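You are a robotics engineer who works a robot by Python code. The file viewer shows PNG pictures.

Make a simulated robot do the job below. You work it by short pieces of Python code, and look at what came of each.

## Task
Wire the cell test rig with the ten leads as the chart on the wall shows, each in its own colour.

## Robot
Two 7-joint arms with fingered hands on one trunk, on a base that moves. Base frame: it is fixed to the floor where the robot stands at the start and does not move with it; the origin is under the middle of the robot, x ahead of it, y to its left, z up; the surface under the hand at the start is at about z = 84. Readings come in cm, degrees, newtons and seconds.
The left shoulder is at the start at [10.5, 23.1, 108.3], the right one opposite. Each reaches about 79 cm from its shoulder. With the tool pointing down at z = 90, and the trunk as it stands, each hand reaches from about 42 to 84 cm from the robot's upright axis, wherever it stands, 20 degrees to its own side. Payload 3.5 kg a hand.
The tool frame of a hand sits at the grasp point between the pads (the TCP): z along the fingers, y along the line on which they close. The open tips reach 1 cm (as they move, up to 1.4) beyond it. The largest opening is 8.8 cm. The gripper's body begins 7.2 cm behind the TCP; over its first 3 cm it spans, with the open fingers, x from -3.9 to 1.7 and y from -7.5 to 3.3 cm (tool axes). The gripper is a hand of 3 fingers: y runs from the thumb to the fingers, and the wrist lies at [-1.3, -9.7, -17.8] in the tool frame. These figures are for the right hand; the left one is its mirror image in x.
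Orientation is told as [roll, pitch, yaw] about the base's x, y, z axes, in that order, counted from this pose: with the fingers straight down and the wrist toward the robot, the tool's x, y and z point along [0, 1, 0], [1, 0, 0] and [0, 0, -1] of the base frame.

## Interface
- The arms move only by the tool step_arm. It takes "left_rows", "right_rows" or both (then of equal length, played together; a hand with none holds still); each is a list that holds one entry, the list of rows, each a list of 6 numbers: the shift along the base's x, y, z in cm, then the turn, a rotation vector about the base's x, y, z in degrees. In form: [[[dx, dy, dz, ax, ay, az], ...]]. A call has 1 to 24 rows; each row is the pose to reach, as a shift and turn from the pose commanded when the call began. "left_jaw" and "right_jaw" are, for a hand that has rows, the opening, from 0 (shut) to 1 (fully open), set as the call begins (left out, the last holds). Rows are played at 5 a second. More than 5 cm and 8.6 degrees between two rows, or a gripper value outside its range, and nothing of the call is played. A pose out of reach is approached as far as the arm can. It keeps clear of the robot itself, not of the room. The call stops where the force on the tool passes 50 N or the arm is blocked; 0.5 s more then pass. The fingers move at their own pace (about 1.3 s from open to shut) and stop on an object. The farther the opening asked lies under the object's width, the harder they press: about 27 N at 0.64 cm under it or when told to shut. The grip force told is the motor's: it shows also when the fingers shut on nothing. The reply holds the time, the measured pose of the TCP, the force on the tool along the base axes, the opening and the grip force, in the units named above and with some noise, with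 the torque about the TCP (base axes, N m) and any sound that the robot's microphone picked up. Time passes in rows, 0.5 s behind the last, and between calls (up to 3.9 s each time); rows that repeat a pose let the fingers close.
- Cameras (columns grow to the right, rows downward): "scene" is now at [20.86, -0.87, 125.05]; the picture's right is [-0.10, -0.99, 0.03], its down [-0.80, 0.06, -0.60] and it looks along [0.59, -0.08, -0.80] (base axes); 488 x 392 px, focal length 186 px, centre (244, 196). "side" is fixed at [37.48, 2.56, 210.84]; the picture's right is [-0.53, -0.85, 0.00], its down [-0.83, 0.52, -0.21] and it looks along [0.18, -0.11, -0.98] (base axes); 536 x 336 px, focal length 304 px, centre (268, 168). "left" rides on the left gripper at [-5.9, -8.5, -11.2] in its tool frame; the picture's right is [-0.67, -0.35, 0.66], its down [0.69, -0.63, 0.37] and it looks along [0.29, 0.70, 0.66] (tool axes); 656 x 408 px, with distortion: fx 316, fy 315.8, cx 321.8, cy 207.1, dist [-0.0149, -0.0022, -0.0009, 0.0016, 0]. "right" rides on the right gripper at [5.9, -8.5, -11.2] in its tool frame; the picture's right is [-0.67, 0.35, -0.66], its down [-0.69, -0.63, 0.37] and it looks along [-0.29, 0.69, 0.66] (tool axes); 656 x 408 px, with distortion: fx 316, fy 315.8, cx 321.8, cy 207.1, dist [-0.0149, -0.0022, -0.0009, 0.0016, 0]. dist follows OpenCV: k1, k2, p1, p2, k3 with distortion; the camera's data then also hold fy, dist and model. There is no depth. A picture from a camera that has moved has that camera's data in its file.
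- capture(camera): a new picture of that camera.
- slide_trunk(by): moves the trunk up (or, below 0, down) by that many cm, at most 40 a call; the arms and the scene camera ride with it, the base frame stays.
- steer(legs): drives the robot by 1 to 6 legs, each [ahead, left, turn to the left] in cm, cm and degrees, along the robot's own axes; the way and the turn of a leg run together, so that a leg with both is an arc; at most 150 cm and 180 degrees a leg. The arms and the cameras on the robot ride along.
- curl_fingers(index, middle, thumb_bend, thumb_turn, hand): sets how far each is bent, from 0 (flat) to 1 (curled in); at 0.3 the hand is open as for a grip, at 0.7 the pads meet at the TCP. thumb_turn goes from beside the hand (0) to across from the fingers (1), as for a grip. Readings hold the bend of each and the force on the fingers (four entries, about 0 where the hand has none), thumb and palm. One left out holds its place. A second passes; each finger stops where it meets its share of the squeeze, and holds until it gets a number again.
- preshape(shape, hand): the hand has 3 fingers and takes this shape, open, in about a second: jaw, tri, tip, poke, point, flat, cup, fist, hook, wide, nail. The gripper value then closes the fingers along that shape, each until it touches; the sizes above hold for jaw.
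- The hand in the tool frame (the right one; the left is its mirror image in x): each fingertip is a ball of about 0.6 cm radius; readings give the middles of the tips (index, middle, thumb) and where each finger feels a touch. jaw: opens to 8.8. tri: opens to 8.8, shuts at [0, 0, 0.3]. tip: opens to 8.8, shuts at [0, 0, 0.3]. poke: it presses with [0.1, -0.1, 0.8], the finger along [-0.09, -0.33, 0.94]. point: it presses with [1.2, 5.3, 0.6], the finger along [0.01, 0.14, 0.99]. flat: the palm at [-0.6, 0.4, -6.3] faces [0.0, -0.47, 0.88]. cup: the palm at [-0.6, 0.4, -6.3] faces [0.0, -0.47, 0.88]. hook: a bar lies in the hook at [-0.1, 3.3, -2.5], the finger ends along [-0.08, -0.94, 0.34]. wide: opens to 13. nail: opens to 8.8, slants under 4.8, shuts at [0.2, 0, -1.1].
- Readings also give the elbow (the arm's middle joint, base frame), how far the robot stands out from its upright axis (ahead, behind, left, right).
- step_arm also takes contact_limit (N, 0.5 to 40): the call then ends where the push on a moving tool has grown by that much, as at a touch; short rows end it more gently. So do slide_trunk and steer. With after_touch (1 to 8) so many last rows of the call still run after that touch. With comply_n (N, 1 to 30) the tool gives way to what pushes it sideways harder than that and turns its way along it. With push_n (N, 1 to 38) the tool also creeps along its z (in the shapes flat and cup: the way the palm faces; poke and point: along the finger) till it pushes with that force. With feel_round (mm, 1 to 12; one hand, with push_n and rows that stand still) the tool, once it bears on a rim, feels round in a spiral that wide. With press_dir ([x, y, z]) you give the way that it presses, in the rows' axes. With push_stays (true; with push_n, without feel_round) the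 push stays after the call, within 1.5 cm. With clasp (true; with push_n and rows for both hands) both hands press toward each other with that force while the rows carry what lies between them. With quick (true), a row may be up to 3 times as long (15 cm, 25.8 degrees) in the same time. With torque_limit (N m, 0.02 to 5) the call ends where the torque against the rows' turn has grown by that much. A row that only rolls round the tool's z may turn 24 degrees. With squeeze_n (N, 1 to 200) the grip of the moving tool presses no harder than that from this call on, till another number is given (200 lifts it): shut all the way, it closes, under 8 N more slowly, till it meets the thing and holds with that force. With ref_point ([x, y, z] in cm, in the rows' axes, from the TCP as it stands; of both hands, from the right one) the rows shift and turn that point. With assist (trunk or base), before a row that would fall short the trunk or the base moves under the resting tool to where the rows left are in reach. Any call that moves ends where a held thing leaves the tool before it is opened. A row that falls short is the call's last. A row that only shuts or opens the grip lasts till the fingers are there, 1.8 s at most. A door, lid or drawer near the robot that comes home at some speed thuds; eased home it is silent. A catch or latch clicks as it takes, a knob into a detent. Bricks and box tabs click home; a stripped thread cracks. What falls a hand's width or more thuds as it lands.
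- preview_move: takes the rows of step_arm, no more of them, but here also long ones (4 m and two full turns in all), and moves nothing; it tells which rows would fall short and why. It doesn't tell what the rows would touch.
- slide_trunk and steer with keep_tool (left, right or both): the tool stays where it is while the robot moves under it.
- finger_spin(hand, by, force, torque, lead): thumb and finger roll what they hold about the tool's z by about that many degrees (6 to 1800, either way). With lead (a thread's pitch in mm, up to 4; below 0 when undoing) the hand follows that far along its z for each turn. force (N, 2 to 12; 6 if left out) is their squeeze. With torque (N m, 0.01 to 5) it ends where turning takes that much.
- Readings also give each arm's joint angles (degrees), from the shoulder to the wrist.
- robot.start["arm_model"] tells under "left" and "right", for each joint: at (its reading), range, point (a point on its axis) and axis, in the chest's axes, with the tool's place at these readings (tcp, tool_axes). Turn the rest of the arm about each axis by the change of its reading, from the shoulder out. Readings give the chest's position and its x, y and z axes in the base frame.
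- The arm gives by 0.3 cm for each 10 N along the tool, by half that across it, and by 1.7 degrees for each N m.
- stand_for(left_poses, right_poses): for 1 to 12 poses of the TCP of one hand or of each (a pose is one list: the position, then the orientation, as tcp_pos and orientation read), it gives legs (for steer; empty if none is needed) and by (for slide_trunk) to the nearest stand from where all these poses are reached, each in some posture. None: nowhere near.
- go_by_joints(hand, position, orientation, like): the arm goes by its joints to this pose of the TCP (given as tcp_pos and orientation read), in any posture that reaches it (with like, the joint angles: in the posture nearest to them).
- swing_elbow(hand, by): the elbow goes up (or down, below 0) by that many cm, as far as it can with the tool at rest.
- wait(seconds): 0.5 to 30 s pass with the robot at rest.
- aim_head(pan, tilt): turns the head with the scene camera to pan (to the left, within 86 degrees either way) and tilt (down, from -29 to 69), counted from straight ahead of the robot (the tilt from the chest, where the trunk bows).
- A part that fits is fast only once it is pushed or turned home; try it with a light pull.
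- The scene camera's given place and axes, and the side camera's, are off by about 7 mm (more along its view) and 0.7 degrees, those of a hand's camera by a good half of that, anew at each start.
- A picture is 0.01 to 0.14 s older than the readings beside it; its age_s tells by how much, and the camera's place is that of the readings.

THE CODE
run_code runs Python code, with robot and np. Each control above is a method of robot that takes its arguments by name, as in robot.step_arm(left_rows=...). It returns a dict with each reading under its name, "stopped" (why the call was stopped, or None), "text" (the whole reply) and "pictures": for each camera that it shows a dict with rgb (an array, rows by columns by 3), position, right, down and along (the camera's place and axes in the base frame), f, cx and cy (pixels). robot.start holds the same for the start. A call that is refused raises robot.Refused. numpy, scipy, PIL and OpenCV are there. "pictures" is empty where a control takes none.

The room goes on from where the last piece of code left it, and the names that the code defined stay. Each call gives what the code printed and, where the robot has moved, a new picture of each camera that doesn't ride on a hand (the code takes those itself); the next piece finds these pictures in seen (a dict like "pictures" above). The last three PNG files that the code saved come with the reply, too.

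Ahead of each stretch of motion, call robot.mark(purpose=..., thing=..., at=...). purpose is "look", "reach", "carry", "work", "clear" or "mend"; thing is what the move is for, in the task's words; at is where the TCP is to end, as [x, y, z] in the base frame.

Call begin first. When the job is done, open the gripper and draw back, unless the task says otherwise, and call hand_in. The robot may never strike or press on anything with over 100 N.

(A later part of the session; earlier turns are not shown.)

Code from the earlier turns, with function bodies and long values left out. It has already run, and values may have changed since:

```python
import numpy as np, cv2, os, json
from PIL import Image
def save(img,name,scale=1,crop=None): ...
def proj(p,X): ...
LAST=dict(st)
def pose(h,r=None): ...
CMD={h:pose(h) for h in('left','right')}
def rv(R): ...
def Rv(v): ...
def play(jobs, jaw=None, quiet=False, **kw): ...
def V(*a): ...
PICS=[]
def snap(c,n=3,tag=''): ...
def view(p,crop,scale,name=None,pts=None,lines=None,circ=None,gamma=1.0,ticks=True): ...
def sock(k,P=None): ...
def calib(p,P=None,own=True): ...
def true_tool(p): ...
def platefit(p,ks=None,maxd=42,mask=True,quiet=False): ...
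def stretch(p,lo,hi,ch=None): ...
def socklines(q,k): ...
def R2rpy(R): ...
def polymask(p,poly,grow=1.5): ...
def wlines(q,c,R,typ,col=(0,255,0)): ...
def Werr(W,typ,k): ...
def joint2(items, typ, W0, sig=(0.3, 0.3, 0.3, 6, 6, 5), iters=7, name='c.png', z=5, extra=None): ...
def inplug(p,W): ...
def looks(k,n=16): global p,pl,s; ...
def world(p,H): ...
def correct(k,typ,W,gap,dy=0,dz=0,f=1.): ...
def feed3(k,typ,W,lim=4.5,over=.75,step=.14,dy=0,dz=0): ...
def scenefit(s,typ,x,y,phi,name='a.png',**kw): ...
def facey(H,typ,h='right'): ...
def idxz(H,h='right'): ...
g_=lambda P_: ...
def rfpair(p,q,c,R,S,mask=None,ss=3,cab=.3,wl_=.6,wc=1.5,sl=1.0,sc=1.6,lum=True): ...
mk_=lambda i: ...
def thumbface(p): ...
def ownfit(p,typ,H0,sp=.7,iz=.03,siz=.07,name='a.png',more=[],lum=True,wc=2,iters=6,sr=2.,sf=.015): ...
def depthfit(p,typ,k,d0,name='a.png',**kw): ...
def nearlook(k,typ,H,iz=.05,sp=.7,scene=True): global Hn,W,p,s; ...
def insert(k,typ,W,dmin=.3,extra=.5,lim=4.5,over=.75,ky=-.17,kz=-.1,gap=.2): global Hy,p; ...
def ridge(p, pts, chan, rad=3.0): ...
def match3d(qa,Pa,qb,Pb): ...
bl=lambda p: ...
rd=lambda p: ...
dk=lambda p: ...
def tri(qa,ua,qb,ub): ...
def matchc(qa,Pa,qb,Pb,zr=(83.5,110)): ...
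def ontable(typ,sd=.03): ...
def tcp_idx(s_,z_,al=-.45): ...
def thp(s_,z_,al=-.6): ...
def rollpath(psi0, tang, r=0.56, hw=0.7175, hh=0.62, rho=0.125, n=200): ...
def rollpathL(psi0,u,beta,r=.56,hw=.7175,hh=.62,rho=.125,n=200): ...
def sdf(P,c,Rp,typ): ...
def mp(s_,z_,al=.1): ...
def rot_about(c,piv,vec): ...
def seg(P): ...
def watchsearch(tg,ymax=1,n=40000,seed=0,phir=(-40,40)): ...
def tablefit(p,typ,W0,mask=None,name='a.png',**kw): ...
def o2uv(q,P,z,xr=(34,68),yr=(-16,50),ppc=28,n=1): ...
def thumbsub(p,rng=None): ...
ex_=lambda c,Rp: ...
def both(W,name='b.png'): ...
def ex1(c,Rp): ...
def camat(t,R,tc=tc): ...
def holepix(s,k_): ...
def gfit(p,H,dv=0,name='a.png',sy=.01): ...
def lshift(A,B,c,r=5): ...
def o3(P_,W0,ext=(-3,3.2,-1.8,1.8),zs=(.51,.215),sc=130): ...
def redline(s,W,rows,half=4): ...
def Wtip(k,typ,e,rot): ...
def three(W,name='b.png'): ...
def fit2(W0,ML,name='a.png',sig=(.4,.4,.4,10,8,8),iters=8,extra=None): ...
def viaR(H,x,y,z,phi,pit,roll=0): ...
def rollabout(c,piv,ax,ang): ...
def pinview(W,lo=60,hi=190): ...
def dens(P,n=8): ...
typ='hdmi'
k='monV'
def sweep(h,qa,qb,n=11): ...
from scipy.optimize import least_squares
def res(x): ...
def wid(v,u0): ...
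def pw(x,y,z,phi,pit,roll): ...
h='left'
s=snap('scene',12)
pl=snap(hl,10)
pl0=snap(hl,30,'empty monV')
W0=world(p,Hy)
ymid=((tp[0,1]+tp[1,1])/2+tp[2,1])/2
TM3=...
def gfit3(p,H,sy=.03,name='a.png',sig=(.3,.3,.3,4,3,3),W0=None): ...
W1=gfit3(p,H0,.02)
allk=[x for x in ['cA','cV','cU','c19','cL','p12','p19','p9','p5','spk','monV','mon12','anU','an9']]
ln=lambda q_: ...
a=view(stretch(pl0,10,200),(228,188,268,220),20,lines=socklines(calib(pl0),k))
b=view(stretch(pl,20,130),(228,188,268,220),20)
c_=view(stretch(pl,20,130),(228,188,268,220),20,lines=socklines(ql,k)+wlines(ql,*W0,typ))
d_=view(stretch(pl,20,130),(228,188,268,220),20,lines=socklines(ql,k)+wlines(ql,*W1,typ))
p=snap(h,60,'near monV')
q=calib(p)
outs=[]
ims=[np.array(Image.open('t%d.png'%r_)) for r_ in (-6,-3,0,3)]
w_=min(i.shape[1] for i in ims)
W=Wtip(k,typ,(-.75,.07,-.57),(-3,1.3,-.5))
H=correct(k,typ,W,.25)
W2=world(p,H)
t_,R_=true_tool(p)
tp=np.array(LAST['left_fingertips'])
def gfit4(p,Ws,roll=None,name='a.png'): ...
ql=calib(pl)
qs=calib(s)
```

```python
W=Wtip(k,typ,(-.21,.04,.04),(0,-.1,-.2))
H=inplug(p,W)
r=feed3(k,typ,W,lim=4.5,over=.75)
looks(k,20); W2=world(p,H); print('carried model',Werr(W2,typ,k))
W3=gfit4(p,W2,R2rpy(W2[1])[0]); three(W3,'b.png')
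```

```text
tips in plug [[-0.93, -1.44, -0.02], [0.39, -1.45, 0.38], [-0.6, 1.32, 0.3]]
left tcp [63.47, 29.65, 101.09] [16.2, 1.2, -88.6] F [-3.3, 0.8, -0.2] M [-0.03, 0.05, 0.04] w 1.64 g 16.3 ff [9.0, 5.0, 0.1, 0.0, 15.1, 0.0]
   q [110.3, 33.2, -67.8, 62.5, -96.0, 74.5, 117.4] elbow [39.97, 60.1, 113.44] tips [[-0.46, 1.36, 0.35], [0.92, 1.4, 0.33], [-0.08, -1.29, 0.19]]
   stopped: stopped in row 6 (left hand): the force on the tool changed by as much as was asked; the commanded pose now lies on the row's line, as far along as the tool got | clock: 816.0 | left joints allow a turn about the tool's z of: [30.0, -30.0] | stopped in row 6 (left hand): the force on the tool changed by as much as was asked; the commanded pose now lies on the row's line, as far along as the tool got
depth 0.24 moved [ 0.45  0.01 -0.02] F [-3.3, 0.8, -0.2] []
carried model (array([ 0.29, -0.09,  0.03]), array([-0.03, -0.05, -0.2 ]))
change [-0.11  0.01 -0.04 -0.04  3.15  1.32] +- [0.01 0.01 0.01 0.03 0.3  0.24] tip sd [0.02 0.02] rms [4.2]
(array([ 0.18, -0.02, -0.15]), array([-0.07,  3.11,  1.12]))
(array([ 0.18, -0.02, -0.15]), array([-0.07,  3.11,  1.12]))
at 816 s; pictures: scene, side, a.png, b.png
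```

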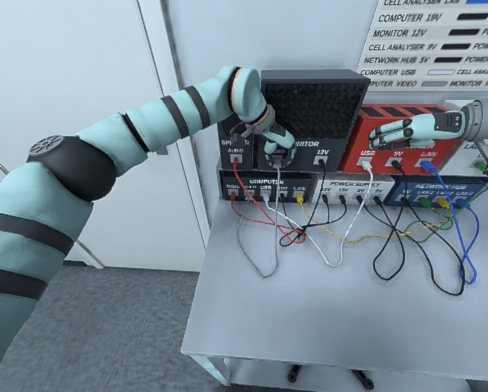

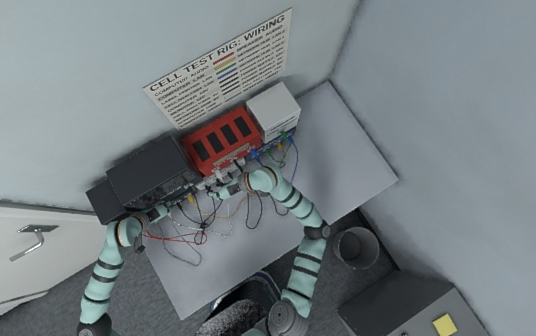

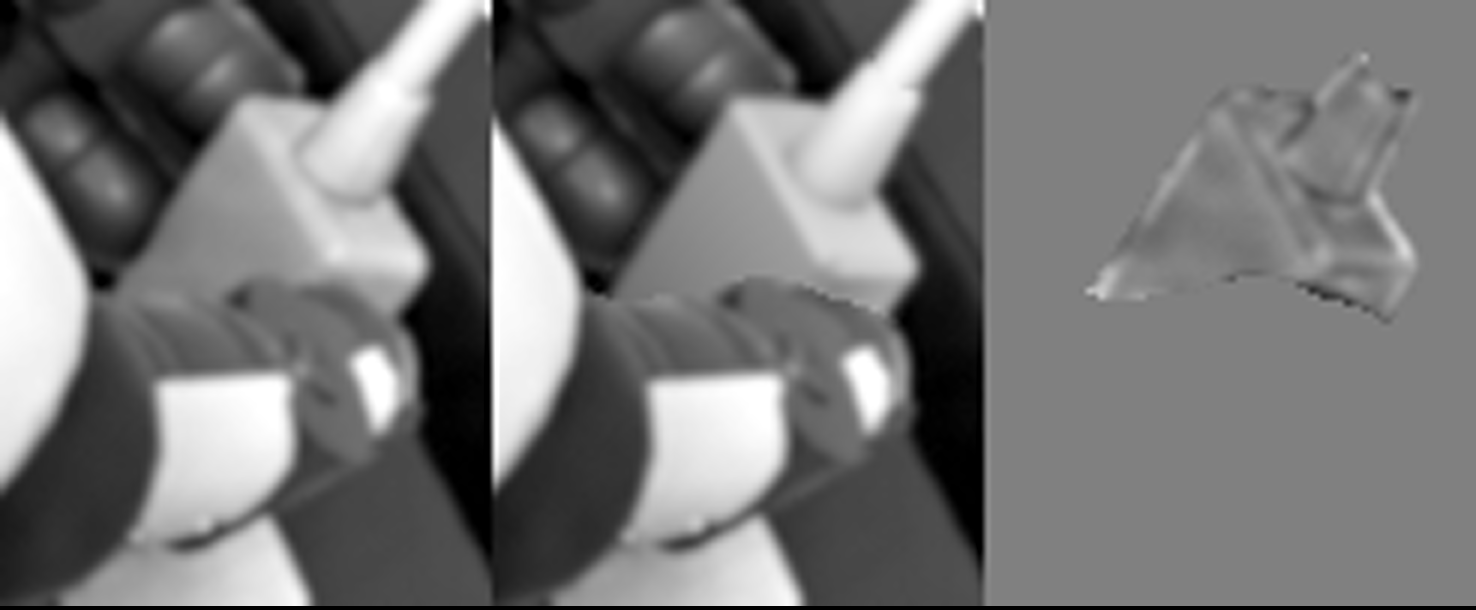

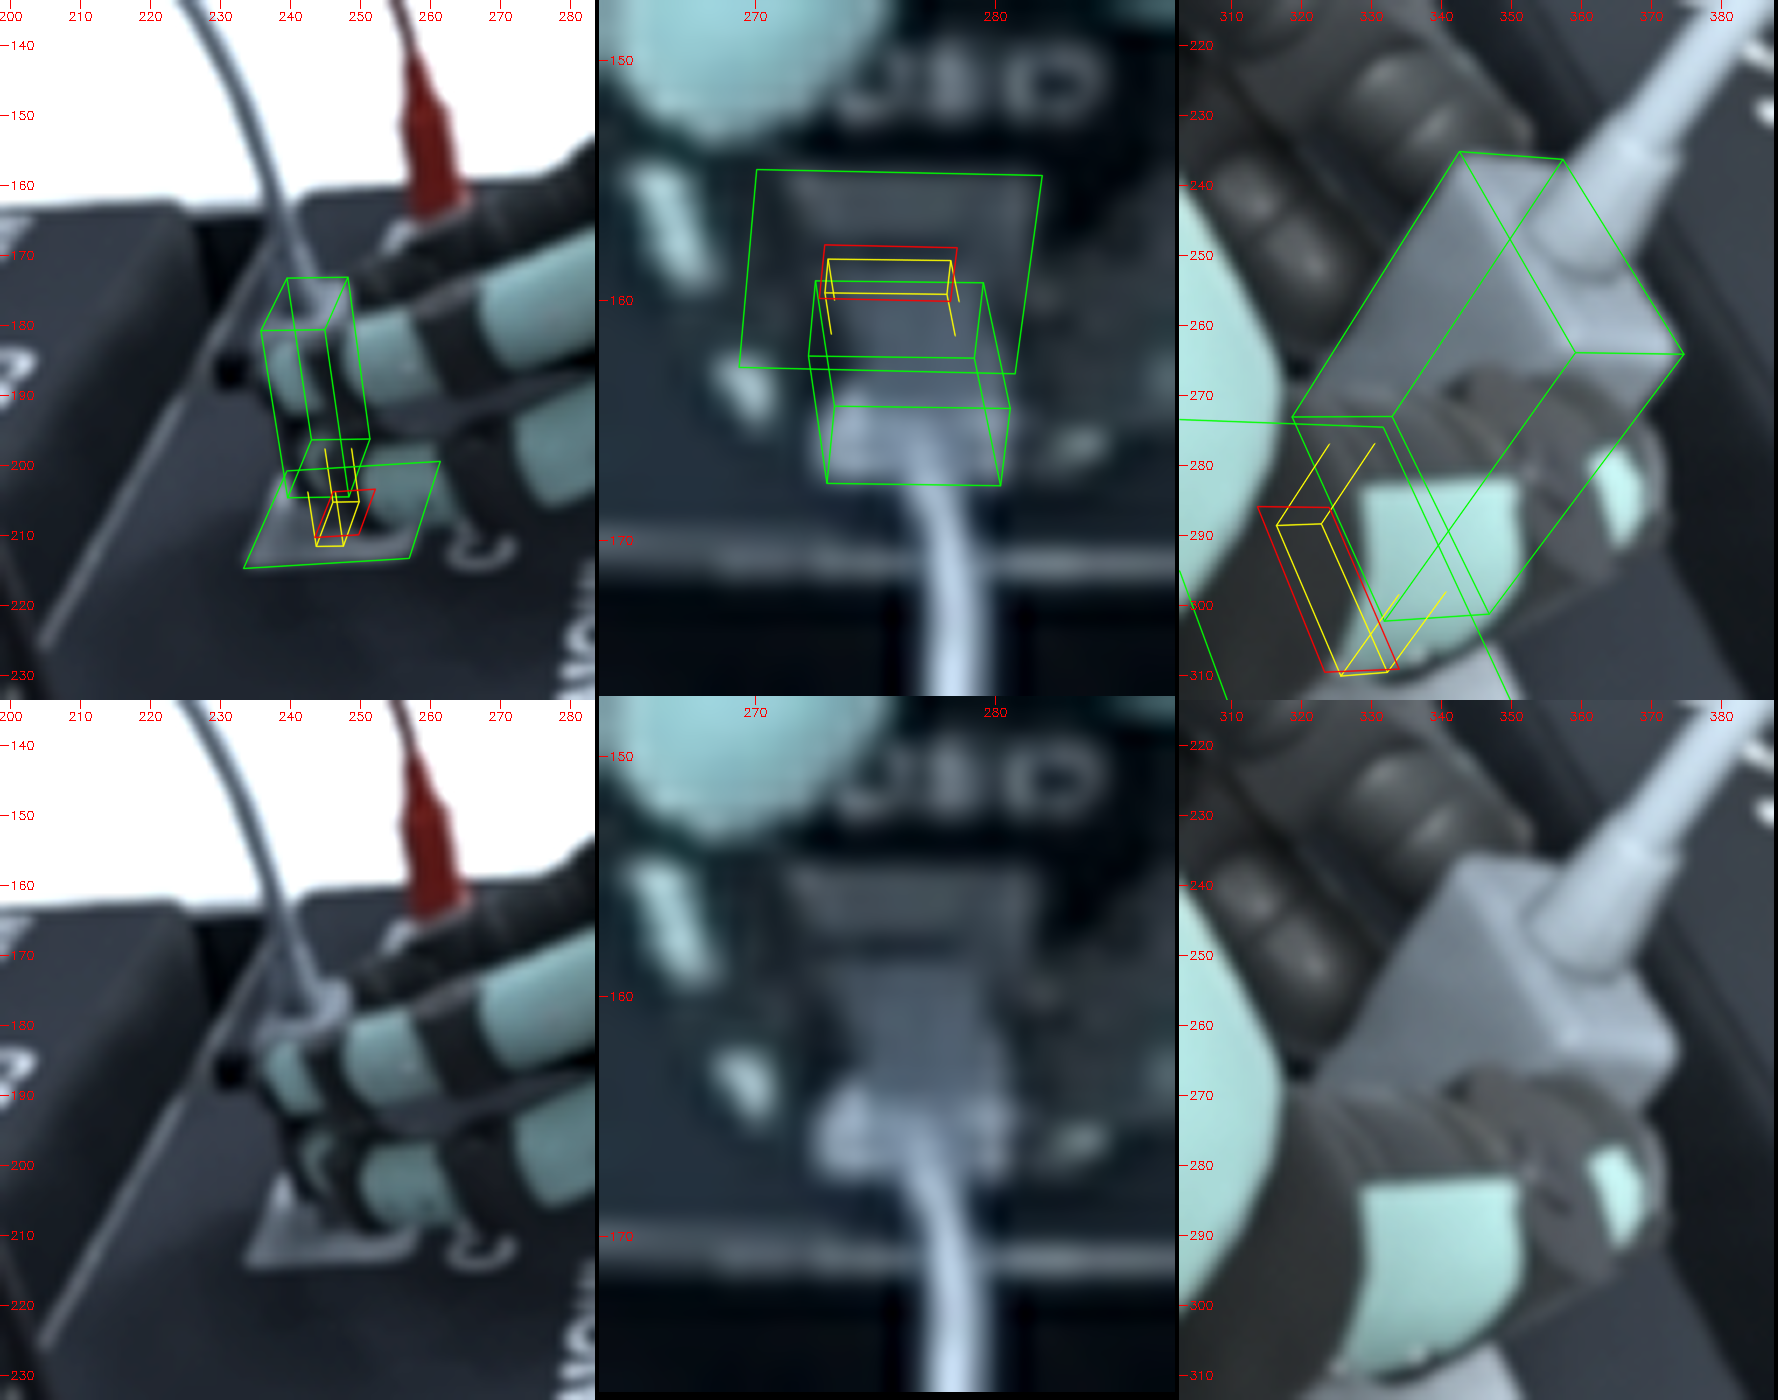

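```python
for P_ in PICS[412:432]:
    st_=P_['state']; print(P_['id'],P_['cam'],P_['tag'],st_['left_tcp_pos'],st_['left_orientation'],st_['left_wrist_force'],st_['left_fingertips'][2],st_['left_gripper_force'])
print(sock('cV'),sock('monV'))
```

```text
412 left closed grey lead, first plug [43.79, -1.77, 85.11] [14.7, -1.9, -176.9] [-0.5, -1.5, 7.2] [0.05, -1.67, 0.31] 16.0
413 right grey1 held [43.79, -1.77, 85.11] [14.7, -1.9, -176.9] [-0.5, -1.5, 7.2] [0.05, -1.67, 0.31] 16.0
414 left grey1 lifted [31.58, 9.54, 95.17] [14.8, -1.6, -155.1] [-0.8, -0.3, -0.8] [0.05, -1.67, 0.31] 15.9
415 right grey1 lifted [31.58, 9.54, 95.17] [14.8, -1.6, -155.1] [-0.8, -0.3, -0.8] [0.05, -1.67, 0.31] 15.9
416 scene  [31.58, 9.54, 95.17] [14.8, -1.6, -155.1] [-0.8, -0.3, -0.8] [0.05, -1.67, 0.31] 15.9
417 left near cV [62.51, 36.99, 88.53] [14.0, -1.6, -91.5] [0.8, -0.3, 0.2] [0.05, -1.67, 0.31] 16.1
418 scene near cV [62.51, 36.99, 88.53] [14.0, -1.6, -91.5] [0.8, -0.3, 0.2] [0.05, -1.67, 0.31] 16.1
419 right watch cV [62.51, 36.99, 88.53] [14.0, -1.6, -91.5] [0.8, -0.3, 0.2] [0.05, -1.67, 0.31] 16.1
420 side layout [62.51, 36.99, 88.53] [14.0, -1.6, -91.5] [0.8, -0.3, 0.2] [0.05, -1.67, 0.31] 16.1
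421 left near cV [62.62, 36.45, 88.41] [13.9, 2.6, -91.1] [-0.1, 0.6, -0.9] [0.05, -1.67, 0.31] 15.9
422 scene near cV [62.62, 36.45, 88.41] [13.9, 2.6, -91.1] [-0.1, 0.6, -0.9] [0.05, -1.67, 0.31] 15.9
423 left near cV [62.8, 36.63, 88.6] [14.9, 3.4, -91.0] [0.5, 0.0, -0.2] [0.05, -1.67, 0.31] 16.5
424 scene near cV [62.8, 36.63, 88.6] [14.9, 3.4, -91.0] [0.5, 0.0, -0.2] [0.05, -1.67, 0.31] 16.5
425 left fed cV [63.22, 36.7, 88.48] [15.2, 3.4, -91.1] [-1.5, 1.9, -0.9] [0.05, -1.67, 0.31] 15.6
426 scene fed cV [63.22, 36.7, 88.48] [15.2, 3.4, -91.1] [-1.5, 1.9, -0.9] [0.05, -1.67, 0.31] 15.6
427 left home cV [64.25, 36.55, 88.63] [14.9, 3.3, -91.2] [-14.4, -1.6, 1.3] [-0.26, -1.61, 0.29] 27.3
428 scene home cV [64.25, 36.55, 88.63] [14.9, 3.3, -91.2] [-14.4, -1.6, 1.3] [-0.26, -1.61, 0.29] 27.3
429 scene red [63.76, 36.78, 88.46] [15.3, 3.4, -90.8] [4.7, 1.9, -0.1] [0.17, -1.62, 0.27] 26.7
430 right red [63.76, 36.78, 88.46] [15.3, 3.4, -90.8] [4.7, 1.9, -0.1] [0.17, -1.62, 0.27] 26.7
431 right hover red1 [60.12, 56.88, 91.54] [23.4, -2.3, -72.0] [-0.5, -0.4, 0.2] [0.0, -2.12, 0.37] 0.0
[66.26 36.91 88.04] [ 66.27  29.64 100.53]
at 816 s; pictures: none, as the robot has not moved
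```

```python
pls=[P_ for P_ in PICS if P_['tag']=='watch monV']; ss=[P_ for P_ in PICS if P_['tag']=='near monV' and P_['cam']=='scene']; pp_=[P_ for P_ in PICS if P_['tag']=='near monV' and P_['cam']=='left']
pb,sb,ob=pls[-2],ss[-2],pp_[-2]
looks(k,50)
def shift(A,B,box,g0):
    from scipy.ndimage import map_coordinates as mc
    a=A['rgb'].astype(float).mean(2); b=B['rgb'].astype(float).mean(2); v,u=np.mgrid[box[1]:box[3],box[0]:box[2]]
    f=lambda x:(mc(b,[v+x[1],u+x[0]],order=3)*x[2]+x[3]-a[v,u]).ravel()
    o=least_squares(f,[*g0,1,0]); return o.x[:2].round(2),round(float(np.sqrt((o.fun**2).mean())),1)
print('right cam rear',shift(pb,pl,(240,168,250,177),(.5,3.5)),'fingers',shift(pb,pl,(250,176,275,200),(.5,4)),'fixed',shift(pb,pl,(195,250,235,300),(0,0)))
print('scene rear',shift(sb,s,(271,163,282,170),(.3,-.5)),'fixed',shift(sb,s,(310,145,335,170),(0,0)))
ql=calib(pl); qs=calib(s); X=W[0]-W[1][:,0]*1.47
for nm,q_ in(('right',ql),('scene',qs)): print(nm,[(proj(q_,X+d*.1)-proj(q_,X))[0].round(2).tolist() for d in np.eye(3)])
TM3b=[(296,255),(314,255),(317.5,268),(322,270),(338,269),(342,266.5),(348,265.5),(353,266.5),(358,268),(364,270.5),(368,273),(372,283),(375,298),(360,307),(333,317),(296,330)]
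TM3_=TM3; TM3=TM3b; tp=np.array(LAST['left_fingertips']); ymid=0.02
W3=gfit4(p,W3,None)
a=[view(stretch(P_,40,190),(312,222,382,282),11) for P_ in (ob,p)]
b=[view(stretch(P_,15,130),(228,160,266,218),10) for P_ in (pb,pl)]; c_=[view(stretch(P_,15,130),(266,151,286,171),19) for P_ in (sb,s)]
row2=np.hstack(b+[np.pad(i,((0,200),(0,0),(0,0))) for i in c_]); save(np.vstack([np.hstack(a),np.pad(row2,((0,0),(0,1540-row2.shape[1]),(0,0)))]),'b.png')
```

```text
right cam rear (array([0.19, 4.5 ]), 5.4) fingers (array([0.12, 5.69]), 8.8) fixed (array([-0.18,  0.43]), 1.7)
scene rear (array([ 0.61, -0.89]), 7.7) fixed (array([0.01, 0.03]), 1.6)
right [[0.17, 0.86], [0.19, -0.37], [0.93, -0.06]]
scene [[-0.02, -0.21], [-0.39, -0.01], [0.04, -0.33]]
change [ 0.04 -0.05 -0.06 -3.06  0.59 -0.43] +- [0.01 0.01 0.01 0.34 0.28 0.21] tip sd [0.02 0.02] rms [3.1]
(array([ 0.21, -0.1 , -0.24]), array([-3.14,  3.67,  0.77]))
at 816 s; pictures: a.png, b.png
```

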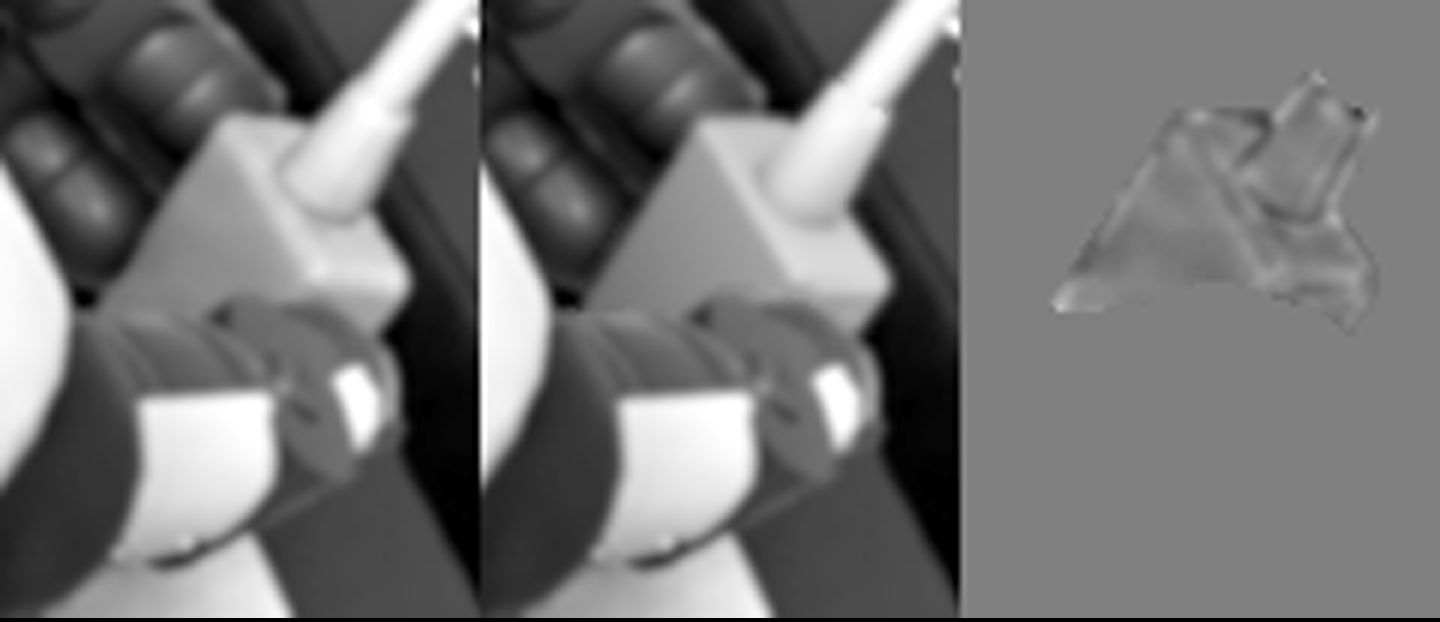

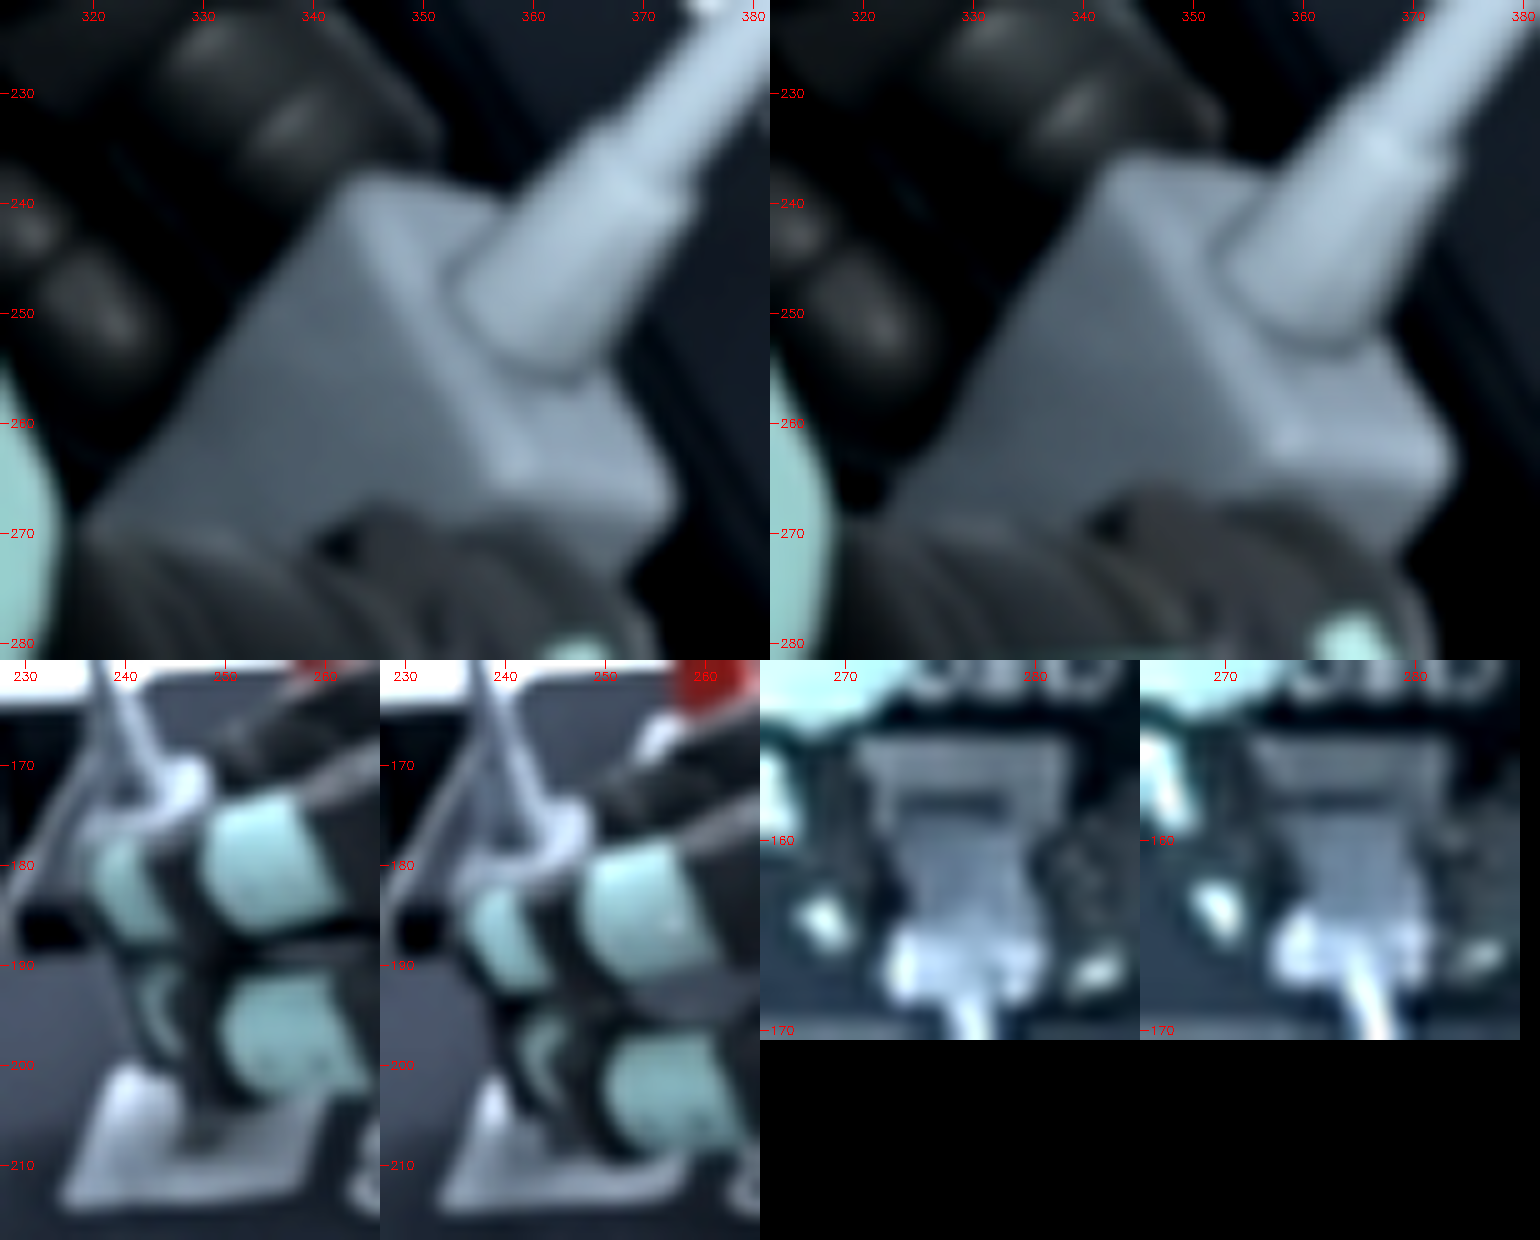

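```python
for P_ in (ss[0],sb,s): holepix(P_,k)
for i in (424,426,428): holepix(PICS[i],'cV')
a=[view(stretch(PICS[i],40,190),(300,222,390,330),6) for i in (423,425,427)]
b=[view(stretch(P_,40,190),(300,222,390,330),6) for P_ in (pp_[0],ob,p)]
save(np.vstack([np.hstack(a),np.hstack(b)]),'b.png')
```

```text
monV [275.54 158.85] rows from 156 cols from 270
[[ 73  73  75  78  81  81  84  89  87  83  85  86  49]
 [ 65  69  69  70  75  78  78  77  77  78  80  77  39]
 [ 70  74  72  47  41  44  44  44  52  77  82  75  33]
 [ 63  75  69  35  22  21  20  20  40  78  82  72  31]
 [ 36  59  68  59  57  56  56  54  64  81  82  66  28]
 [ 31  56  65  63  65  65  66  67  71  78  80  61  28]
 [ 31  52  54  60  64  66  67  66  67  71  75  52  34]
 [ 31  45  47  64  67  72  72  73  71  56  45  46  50]
 [ 43  33  41  66  70  72  74  76  75  56  40  52  50]
 [ 48  34  39  65  71  72  75  77  75  69  34  37  38]
 [ 43  34  34  52  69  71  76  77  76  77  43  43  45]
 [ 54  36  37  67  72  74  79  82  81  82  53  48  48]
 [ 63  36  54 106 102  99 102 104 102 100  71  49  44]
 [ 58  46  77 125 109 103 109  97 102 104  61  41  55]]
monV [275.48 158.86] rows from 156 cols from 269
[[ 37  41  66  80  75  74  74  71  69  67  69  69  71]
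 [ 40  37  41  69  67  65  67  66  64  61  65  65  67]
 [ 39  37  37  66  51  45  43  43  41  44  61  66  63]
 [ 39  40  41  67  55  57  58  58  55  52  63  61  57]
 [ 43  45  40  47  58  63  65  68  70  74  71  52  38]
 [ 46  47  39  35  61  68  69  70  74  76  71  37  41]
 [ 46  46  43  30  50  70  71  70  76  80  80  38  39]
 [ 77  47  35  24  35  68  70  73  79  78  81  57  35]
 [128  69  37  28  49  71  76  84  89  82  83  69  41]
 [106  85  44  43  97  97  94  94  95  95  92  77  44]
 [ 60  55  39  61 123 117 113 106  98 106 115 101  53]
 [ 43  42  42  76 132 115 113 106  97  88 108  85  48]
 [ 42  42  40  58 111 100 101 108 107  87 105  63  36]
 [ 46  45  44  44  55  47  61 117 119  63  44  30  26]]
monV [275.54 158.88] rows from 156 cols from 270
[[ 36  36  59  69  64  64  65  65  65  61  63  66  37]
 [ 38  34  46  61  61  59  60  59  57  56  61  61  29]
 [ 43  35  40  42  46  40  42  43  46  53  56  56  32]
 [ 41  38  43  54  62  62  67  67  66  64  54  53  45]
 [ 46  48  40  47  63  69  72  72  73  70  48  48  57]
 [ 46  50  38  35  57  72  75  73  77  72  50  35  38]
 [ 60  45  34  32  49  68  74  75  78  75  69  36  39]
 [118  59  35  30  53  73  76  75  79  78  78  45  39]
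 [134  71  35  54 103  87  81  82  84  88  87  49  36]
 [ 87  59  47  96 131 110 107 104  96 106 111  69  47]
 [ 47  46  52 109 124 109 113 122 104  94 102  55  52]
 [ 42  41  48  92 114 104 104 130 111  91  96  51  54]
 [ 43  43  42  48  53  49  72 133 124  64  48  32  32]
 [ 45  44  44  42  36  32  45 104 136  60  23  28  28]]
cV [248.84 193.26] rows from 190 cols from 243
[[148 128 101  84  43  28  55  90 127 154 160 162 161]
 [136 122 101  70  63  63  62  64  71  85 111 140 152]
 [127 115  83  64  63  64  62  57  57  64  66  61  63]
 [100  67  67  58  38  36  36  36  46  66  67  37  18]
 [ 41  34  55  57  59  66  67  63  58  62  63  37  22]
 [ 36  29  44  68  72  70  70  71  69  65  61  36  30]
 [ 66  43  46  64  74  71  69  70  71  61  53  45  39]
 [ 43  29  36  63  76  74  73  73  73  54  52  50  47]
 [ 47  33  28  49  75  74  74  75  72  49  45  46  51]
 [ 61  42  28  36  72  74  73  75  73  48  36  45  53]
 [101  55  37  70  79  74  79  78  80  51  39  49  52]
 [ 71  61  67 127 111  91 112 102 101  52  39  47  53]
 [ 91  98 100 123 108  82 112  73  81  47  39  45  54]
 [ 95  99 100 104 103  80 107  83  85  70  67  73  78]]
cV [248.94 193.22] rows from 190 cols from 243
[[132 120 100  49  28  27  26  41  59  79 112 143 159]
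 [124  99  64  50  57  59  60  55  52  65  68  64  65]
 [ 90  55  54  49  51  54  55  56  56  74  72  38  18]
 [ 42  42  63  55  40  35  35  35  41  61  72  42  30]
 [ 37  48  54  63  61  61  65  63  62  62  68  52  39]
 [ 40  40  49  64  64  63  64  65  62  47  40  38  40]
 [ 48  37  41  61  65  66  66  67  61  44  45  40  49]
 [ 52  35  41  50  67  68  68  72  66  36  34  46  55]
 [ 66  36  34  47  67  68  69  73  70  40  37  46  49]
 [ 94  53  52  87  84  76  72  80  76  48  46  50  50]
 [ 51  47  74 124 118  92  79 108 101  54  44  51  54]
 [ 37  41  73 121 112  81  66  94  82  52  51  66  55]
 [ 90  94  98 106 101  81  69  95  92  78  82  96  80]
 [ 98 101 103 109 108  91  73  96 100  99 103  91  86]]
cV [248.85 193.26] rows from 190 cols from 243
[[ 89  58  34  35  36  33  30  27  27  25  21  16  22]
 [ 41  43  53  57  60  61  60  59  62  61  51  28  31]
 [ 34  33  39  54  56  58  57  56  56  59  52  35  37]
 [ 37  31  40  58  62  63  63  59  54  39  39  37  41]
 [ 41  39  39  59  64  67  66  64  56  42  54  44  50]
 [ 52  39  33  54  66  71  72  73  61  39  39  42  51]
 [ 62  48  32  45  71  73  73  78  74  41  32  45  49]
 [110  58  35  54  75  78  77  75  75  42  47  52  50]
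 [ 98  55  51 105 100  91  87  87  84  47  47  50  55]
 [ 47  35  60 130 111 101  95  94 102  57  54  56  50]
 [ 27  26  55 122 106 102 103  94 108  66  85  84  46]
 [ 43  42  44  61  65 100 106  59  52  40  54  45  32]
 [ 94  97 100 105 108 109  99  81  83  84  80  77  79]
 [104 109 113 116 113 117 105  94 101 101  94  91  89]]
at 816 s; pictures: b.png
```

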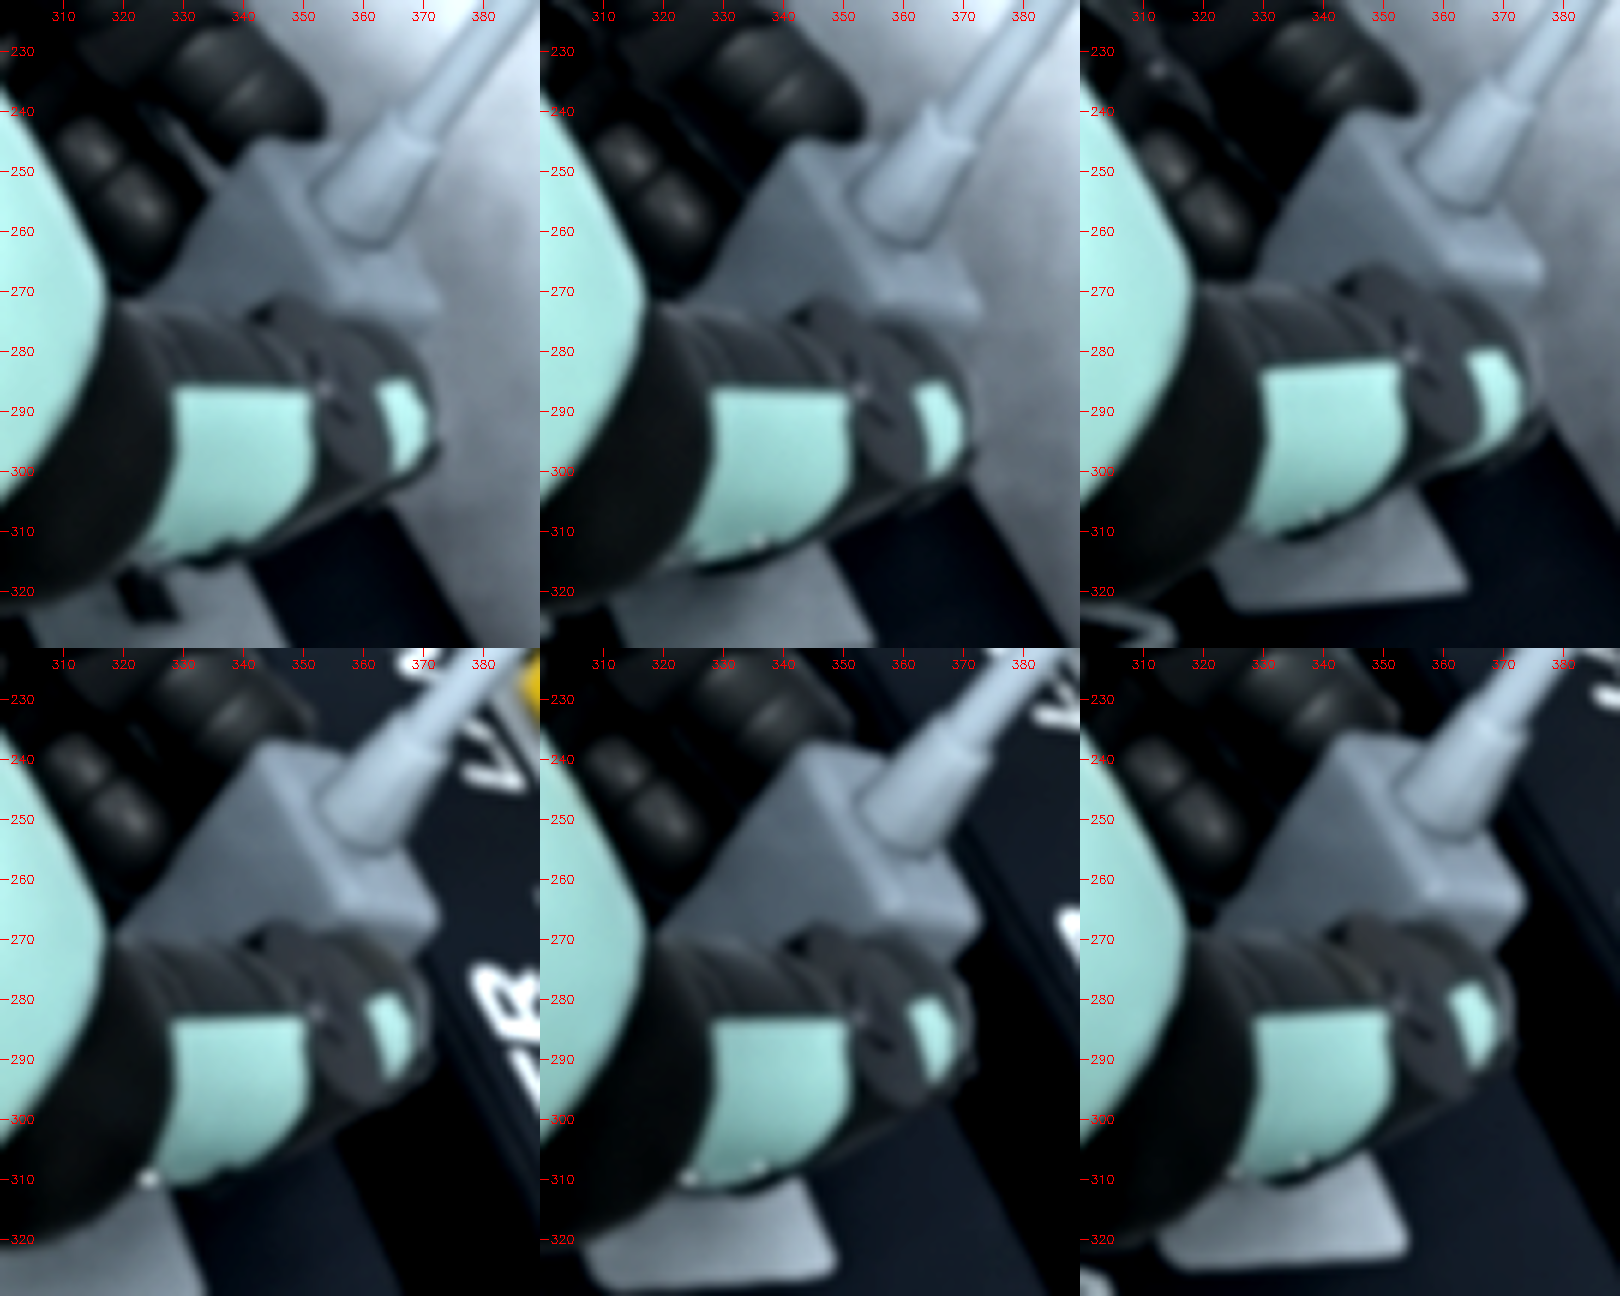

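```python
c=CMD[h]; print(c[0],pose(h)[0]); p0_=pose(h)[0]; pb,sb,ob=pl,s,p
robot.mark(purpose='work',thing='push grey plug into MONITOR VIDEO',at=[64.4,29.8,100.9])
r=play({h:[(c[0]+V(*d),c[1]) for d in((0.0,.08,-.1),(.1,.13,-.15),(.25,.15,-.17),(.4,.17,-.19))]},jaw={h:0},squeeze_n=200,contact_limit=9)
print('moved',pose(h)[0]-p0_,[l for l in r['text'].split('\n') if 'heard' in l])
looks(k,30)
def rearmove(pb,pl,sb,s,g=(.3,3)):
    ub=proj(calib(pb),RX)[0].round().astype(int); us=proj(calib(sb),RX)[0].round().astype(int)
    a=shift(pb,pl,(ub[0]-2,ub[1]-7,ub[0]+8,ub[1]+2),g)[0]-shift(pb,pl,(195,250,235,300),(0,0))[0]; b=shift(sb,s,(us[0]-5,us[1]-3,us[0]+6,us[1]+3),(0,-g[1]/4))[0]
    J=np.array([np.r_[(proj(calib(pl),RX+d*.1)-proj(calib(pl),RX))[0],(proj(calib(s),RX+d*.1)-proj(calib(s),RX))[0]] for d in np.eye(3)]).T*10
    x=np.linalg.lstsq(J,np.r_[a,b],rcond=None)[0]; print('rear moved',x.round(2),'res',(J@x-np.r_[a,b]).round(2)); return x
RX=X+V(.4,-.17,0); RX=RX+rearmove(pb,pl,sb,s,(.3,2))
tp=np.array(LAST['left_fingertips']); ymid=((tp[0,1]+tp[1,1])/2+tp[2,1])/2
W3=gfit4(p,(W3[0]+pose(h)[0]-p0_,W3[1]),None); three(W3,'b.png')
```

```text
[ 63.47  29.65 101.09] [ 63.47  29.65 101.09]
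left tcp [63.68, 29.69, 100.88] [16.1, 1.0, -88.7] F [0.0, -0.6, 0.1] M [0.02, -0.04, -0.03] w 0.64 g 27.1 ff [0.1, 0.0, 0.0, 0.0, 0.1, 0.1]
   q [110.0, 33.6, -67.7, 63.2, -95.9, 74.3, 117.5] elbow [40.57, 60.04, 113.31] tips [[-0.67, 0.29, 0.09], [0.84, 0.35, -0.02], [-0.01, 0.5, -0.33]]
   stopped: stopped in row 4 (left hand): the force on the tool changed by as much as was asked; the commanded pose now lies on the row's line, as far along as the tool got | clock: 817.3 | left joints allow a turn about the tool's z of: [30.0, -30.0] | stopped in row 4 (left hand): the force on the tool changed by as much as was asked; the commanded pose now lies on the row's line, as far along as the tool got
moved [ 0.21  0.04 -0.21] []
rear moved [-0.12 -0.17 -0.34] res [ 0.11  0.05 -0.    0.29]
change [ 0.34 -0.32 -0.29  4.45  3.69 -5.22] +- [0.03 0.02 0.02 1.12 0.94 0.79] tip sd [0.04 0.05] rms [11.0]
(array([ 0.72, -0.62, -0.9 ]), array([ 1.12,  7.24, -4.69]))
(array([ 0.72, -0.62, -0.9 ]), array([ 1.12,  7.24, -4.69]))
at 817 s; pictures: scene, side, a.png, b.png
```

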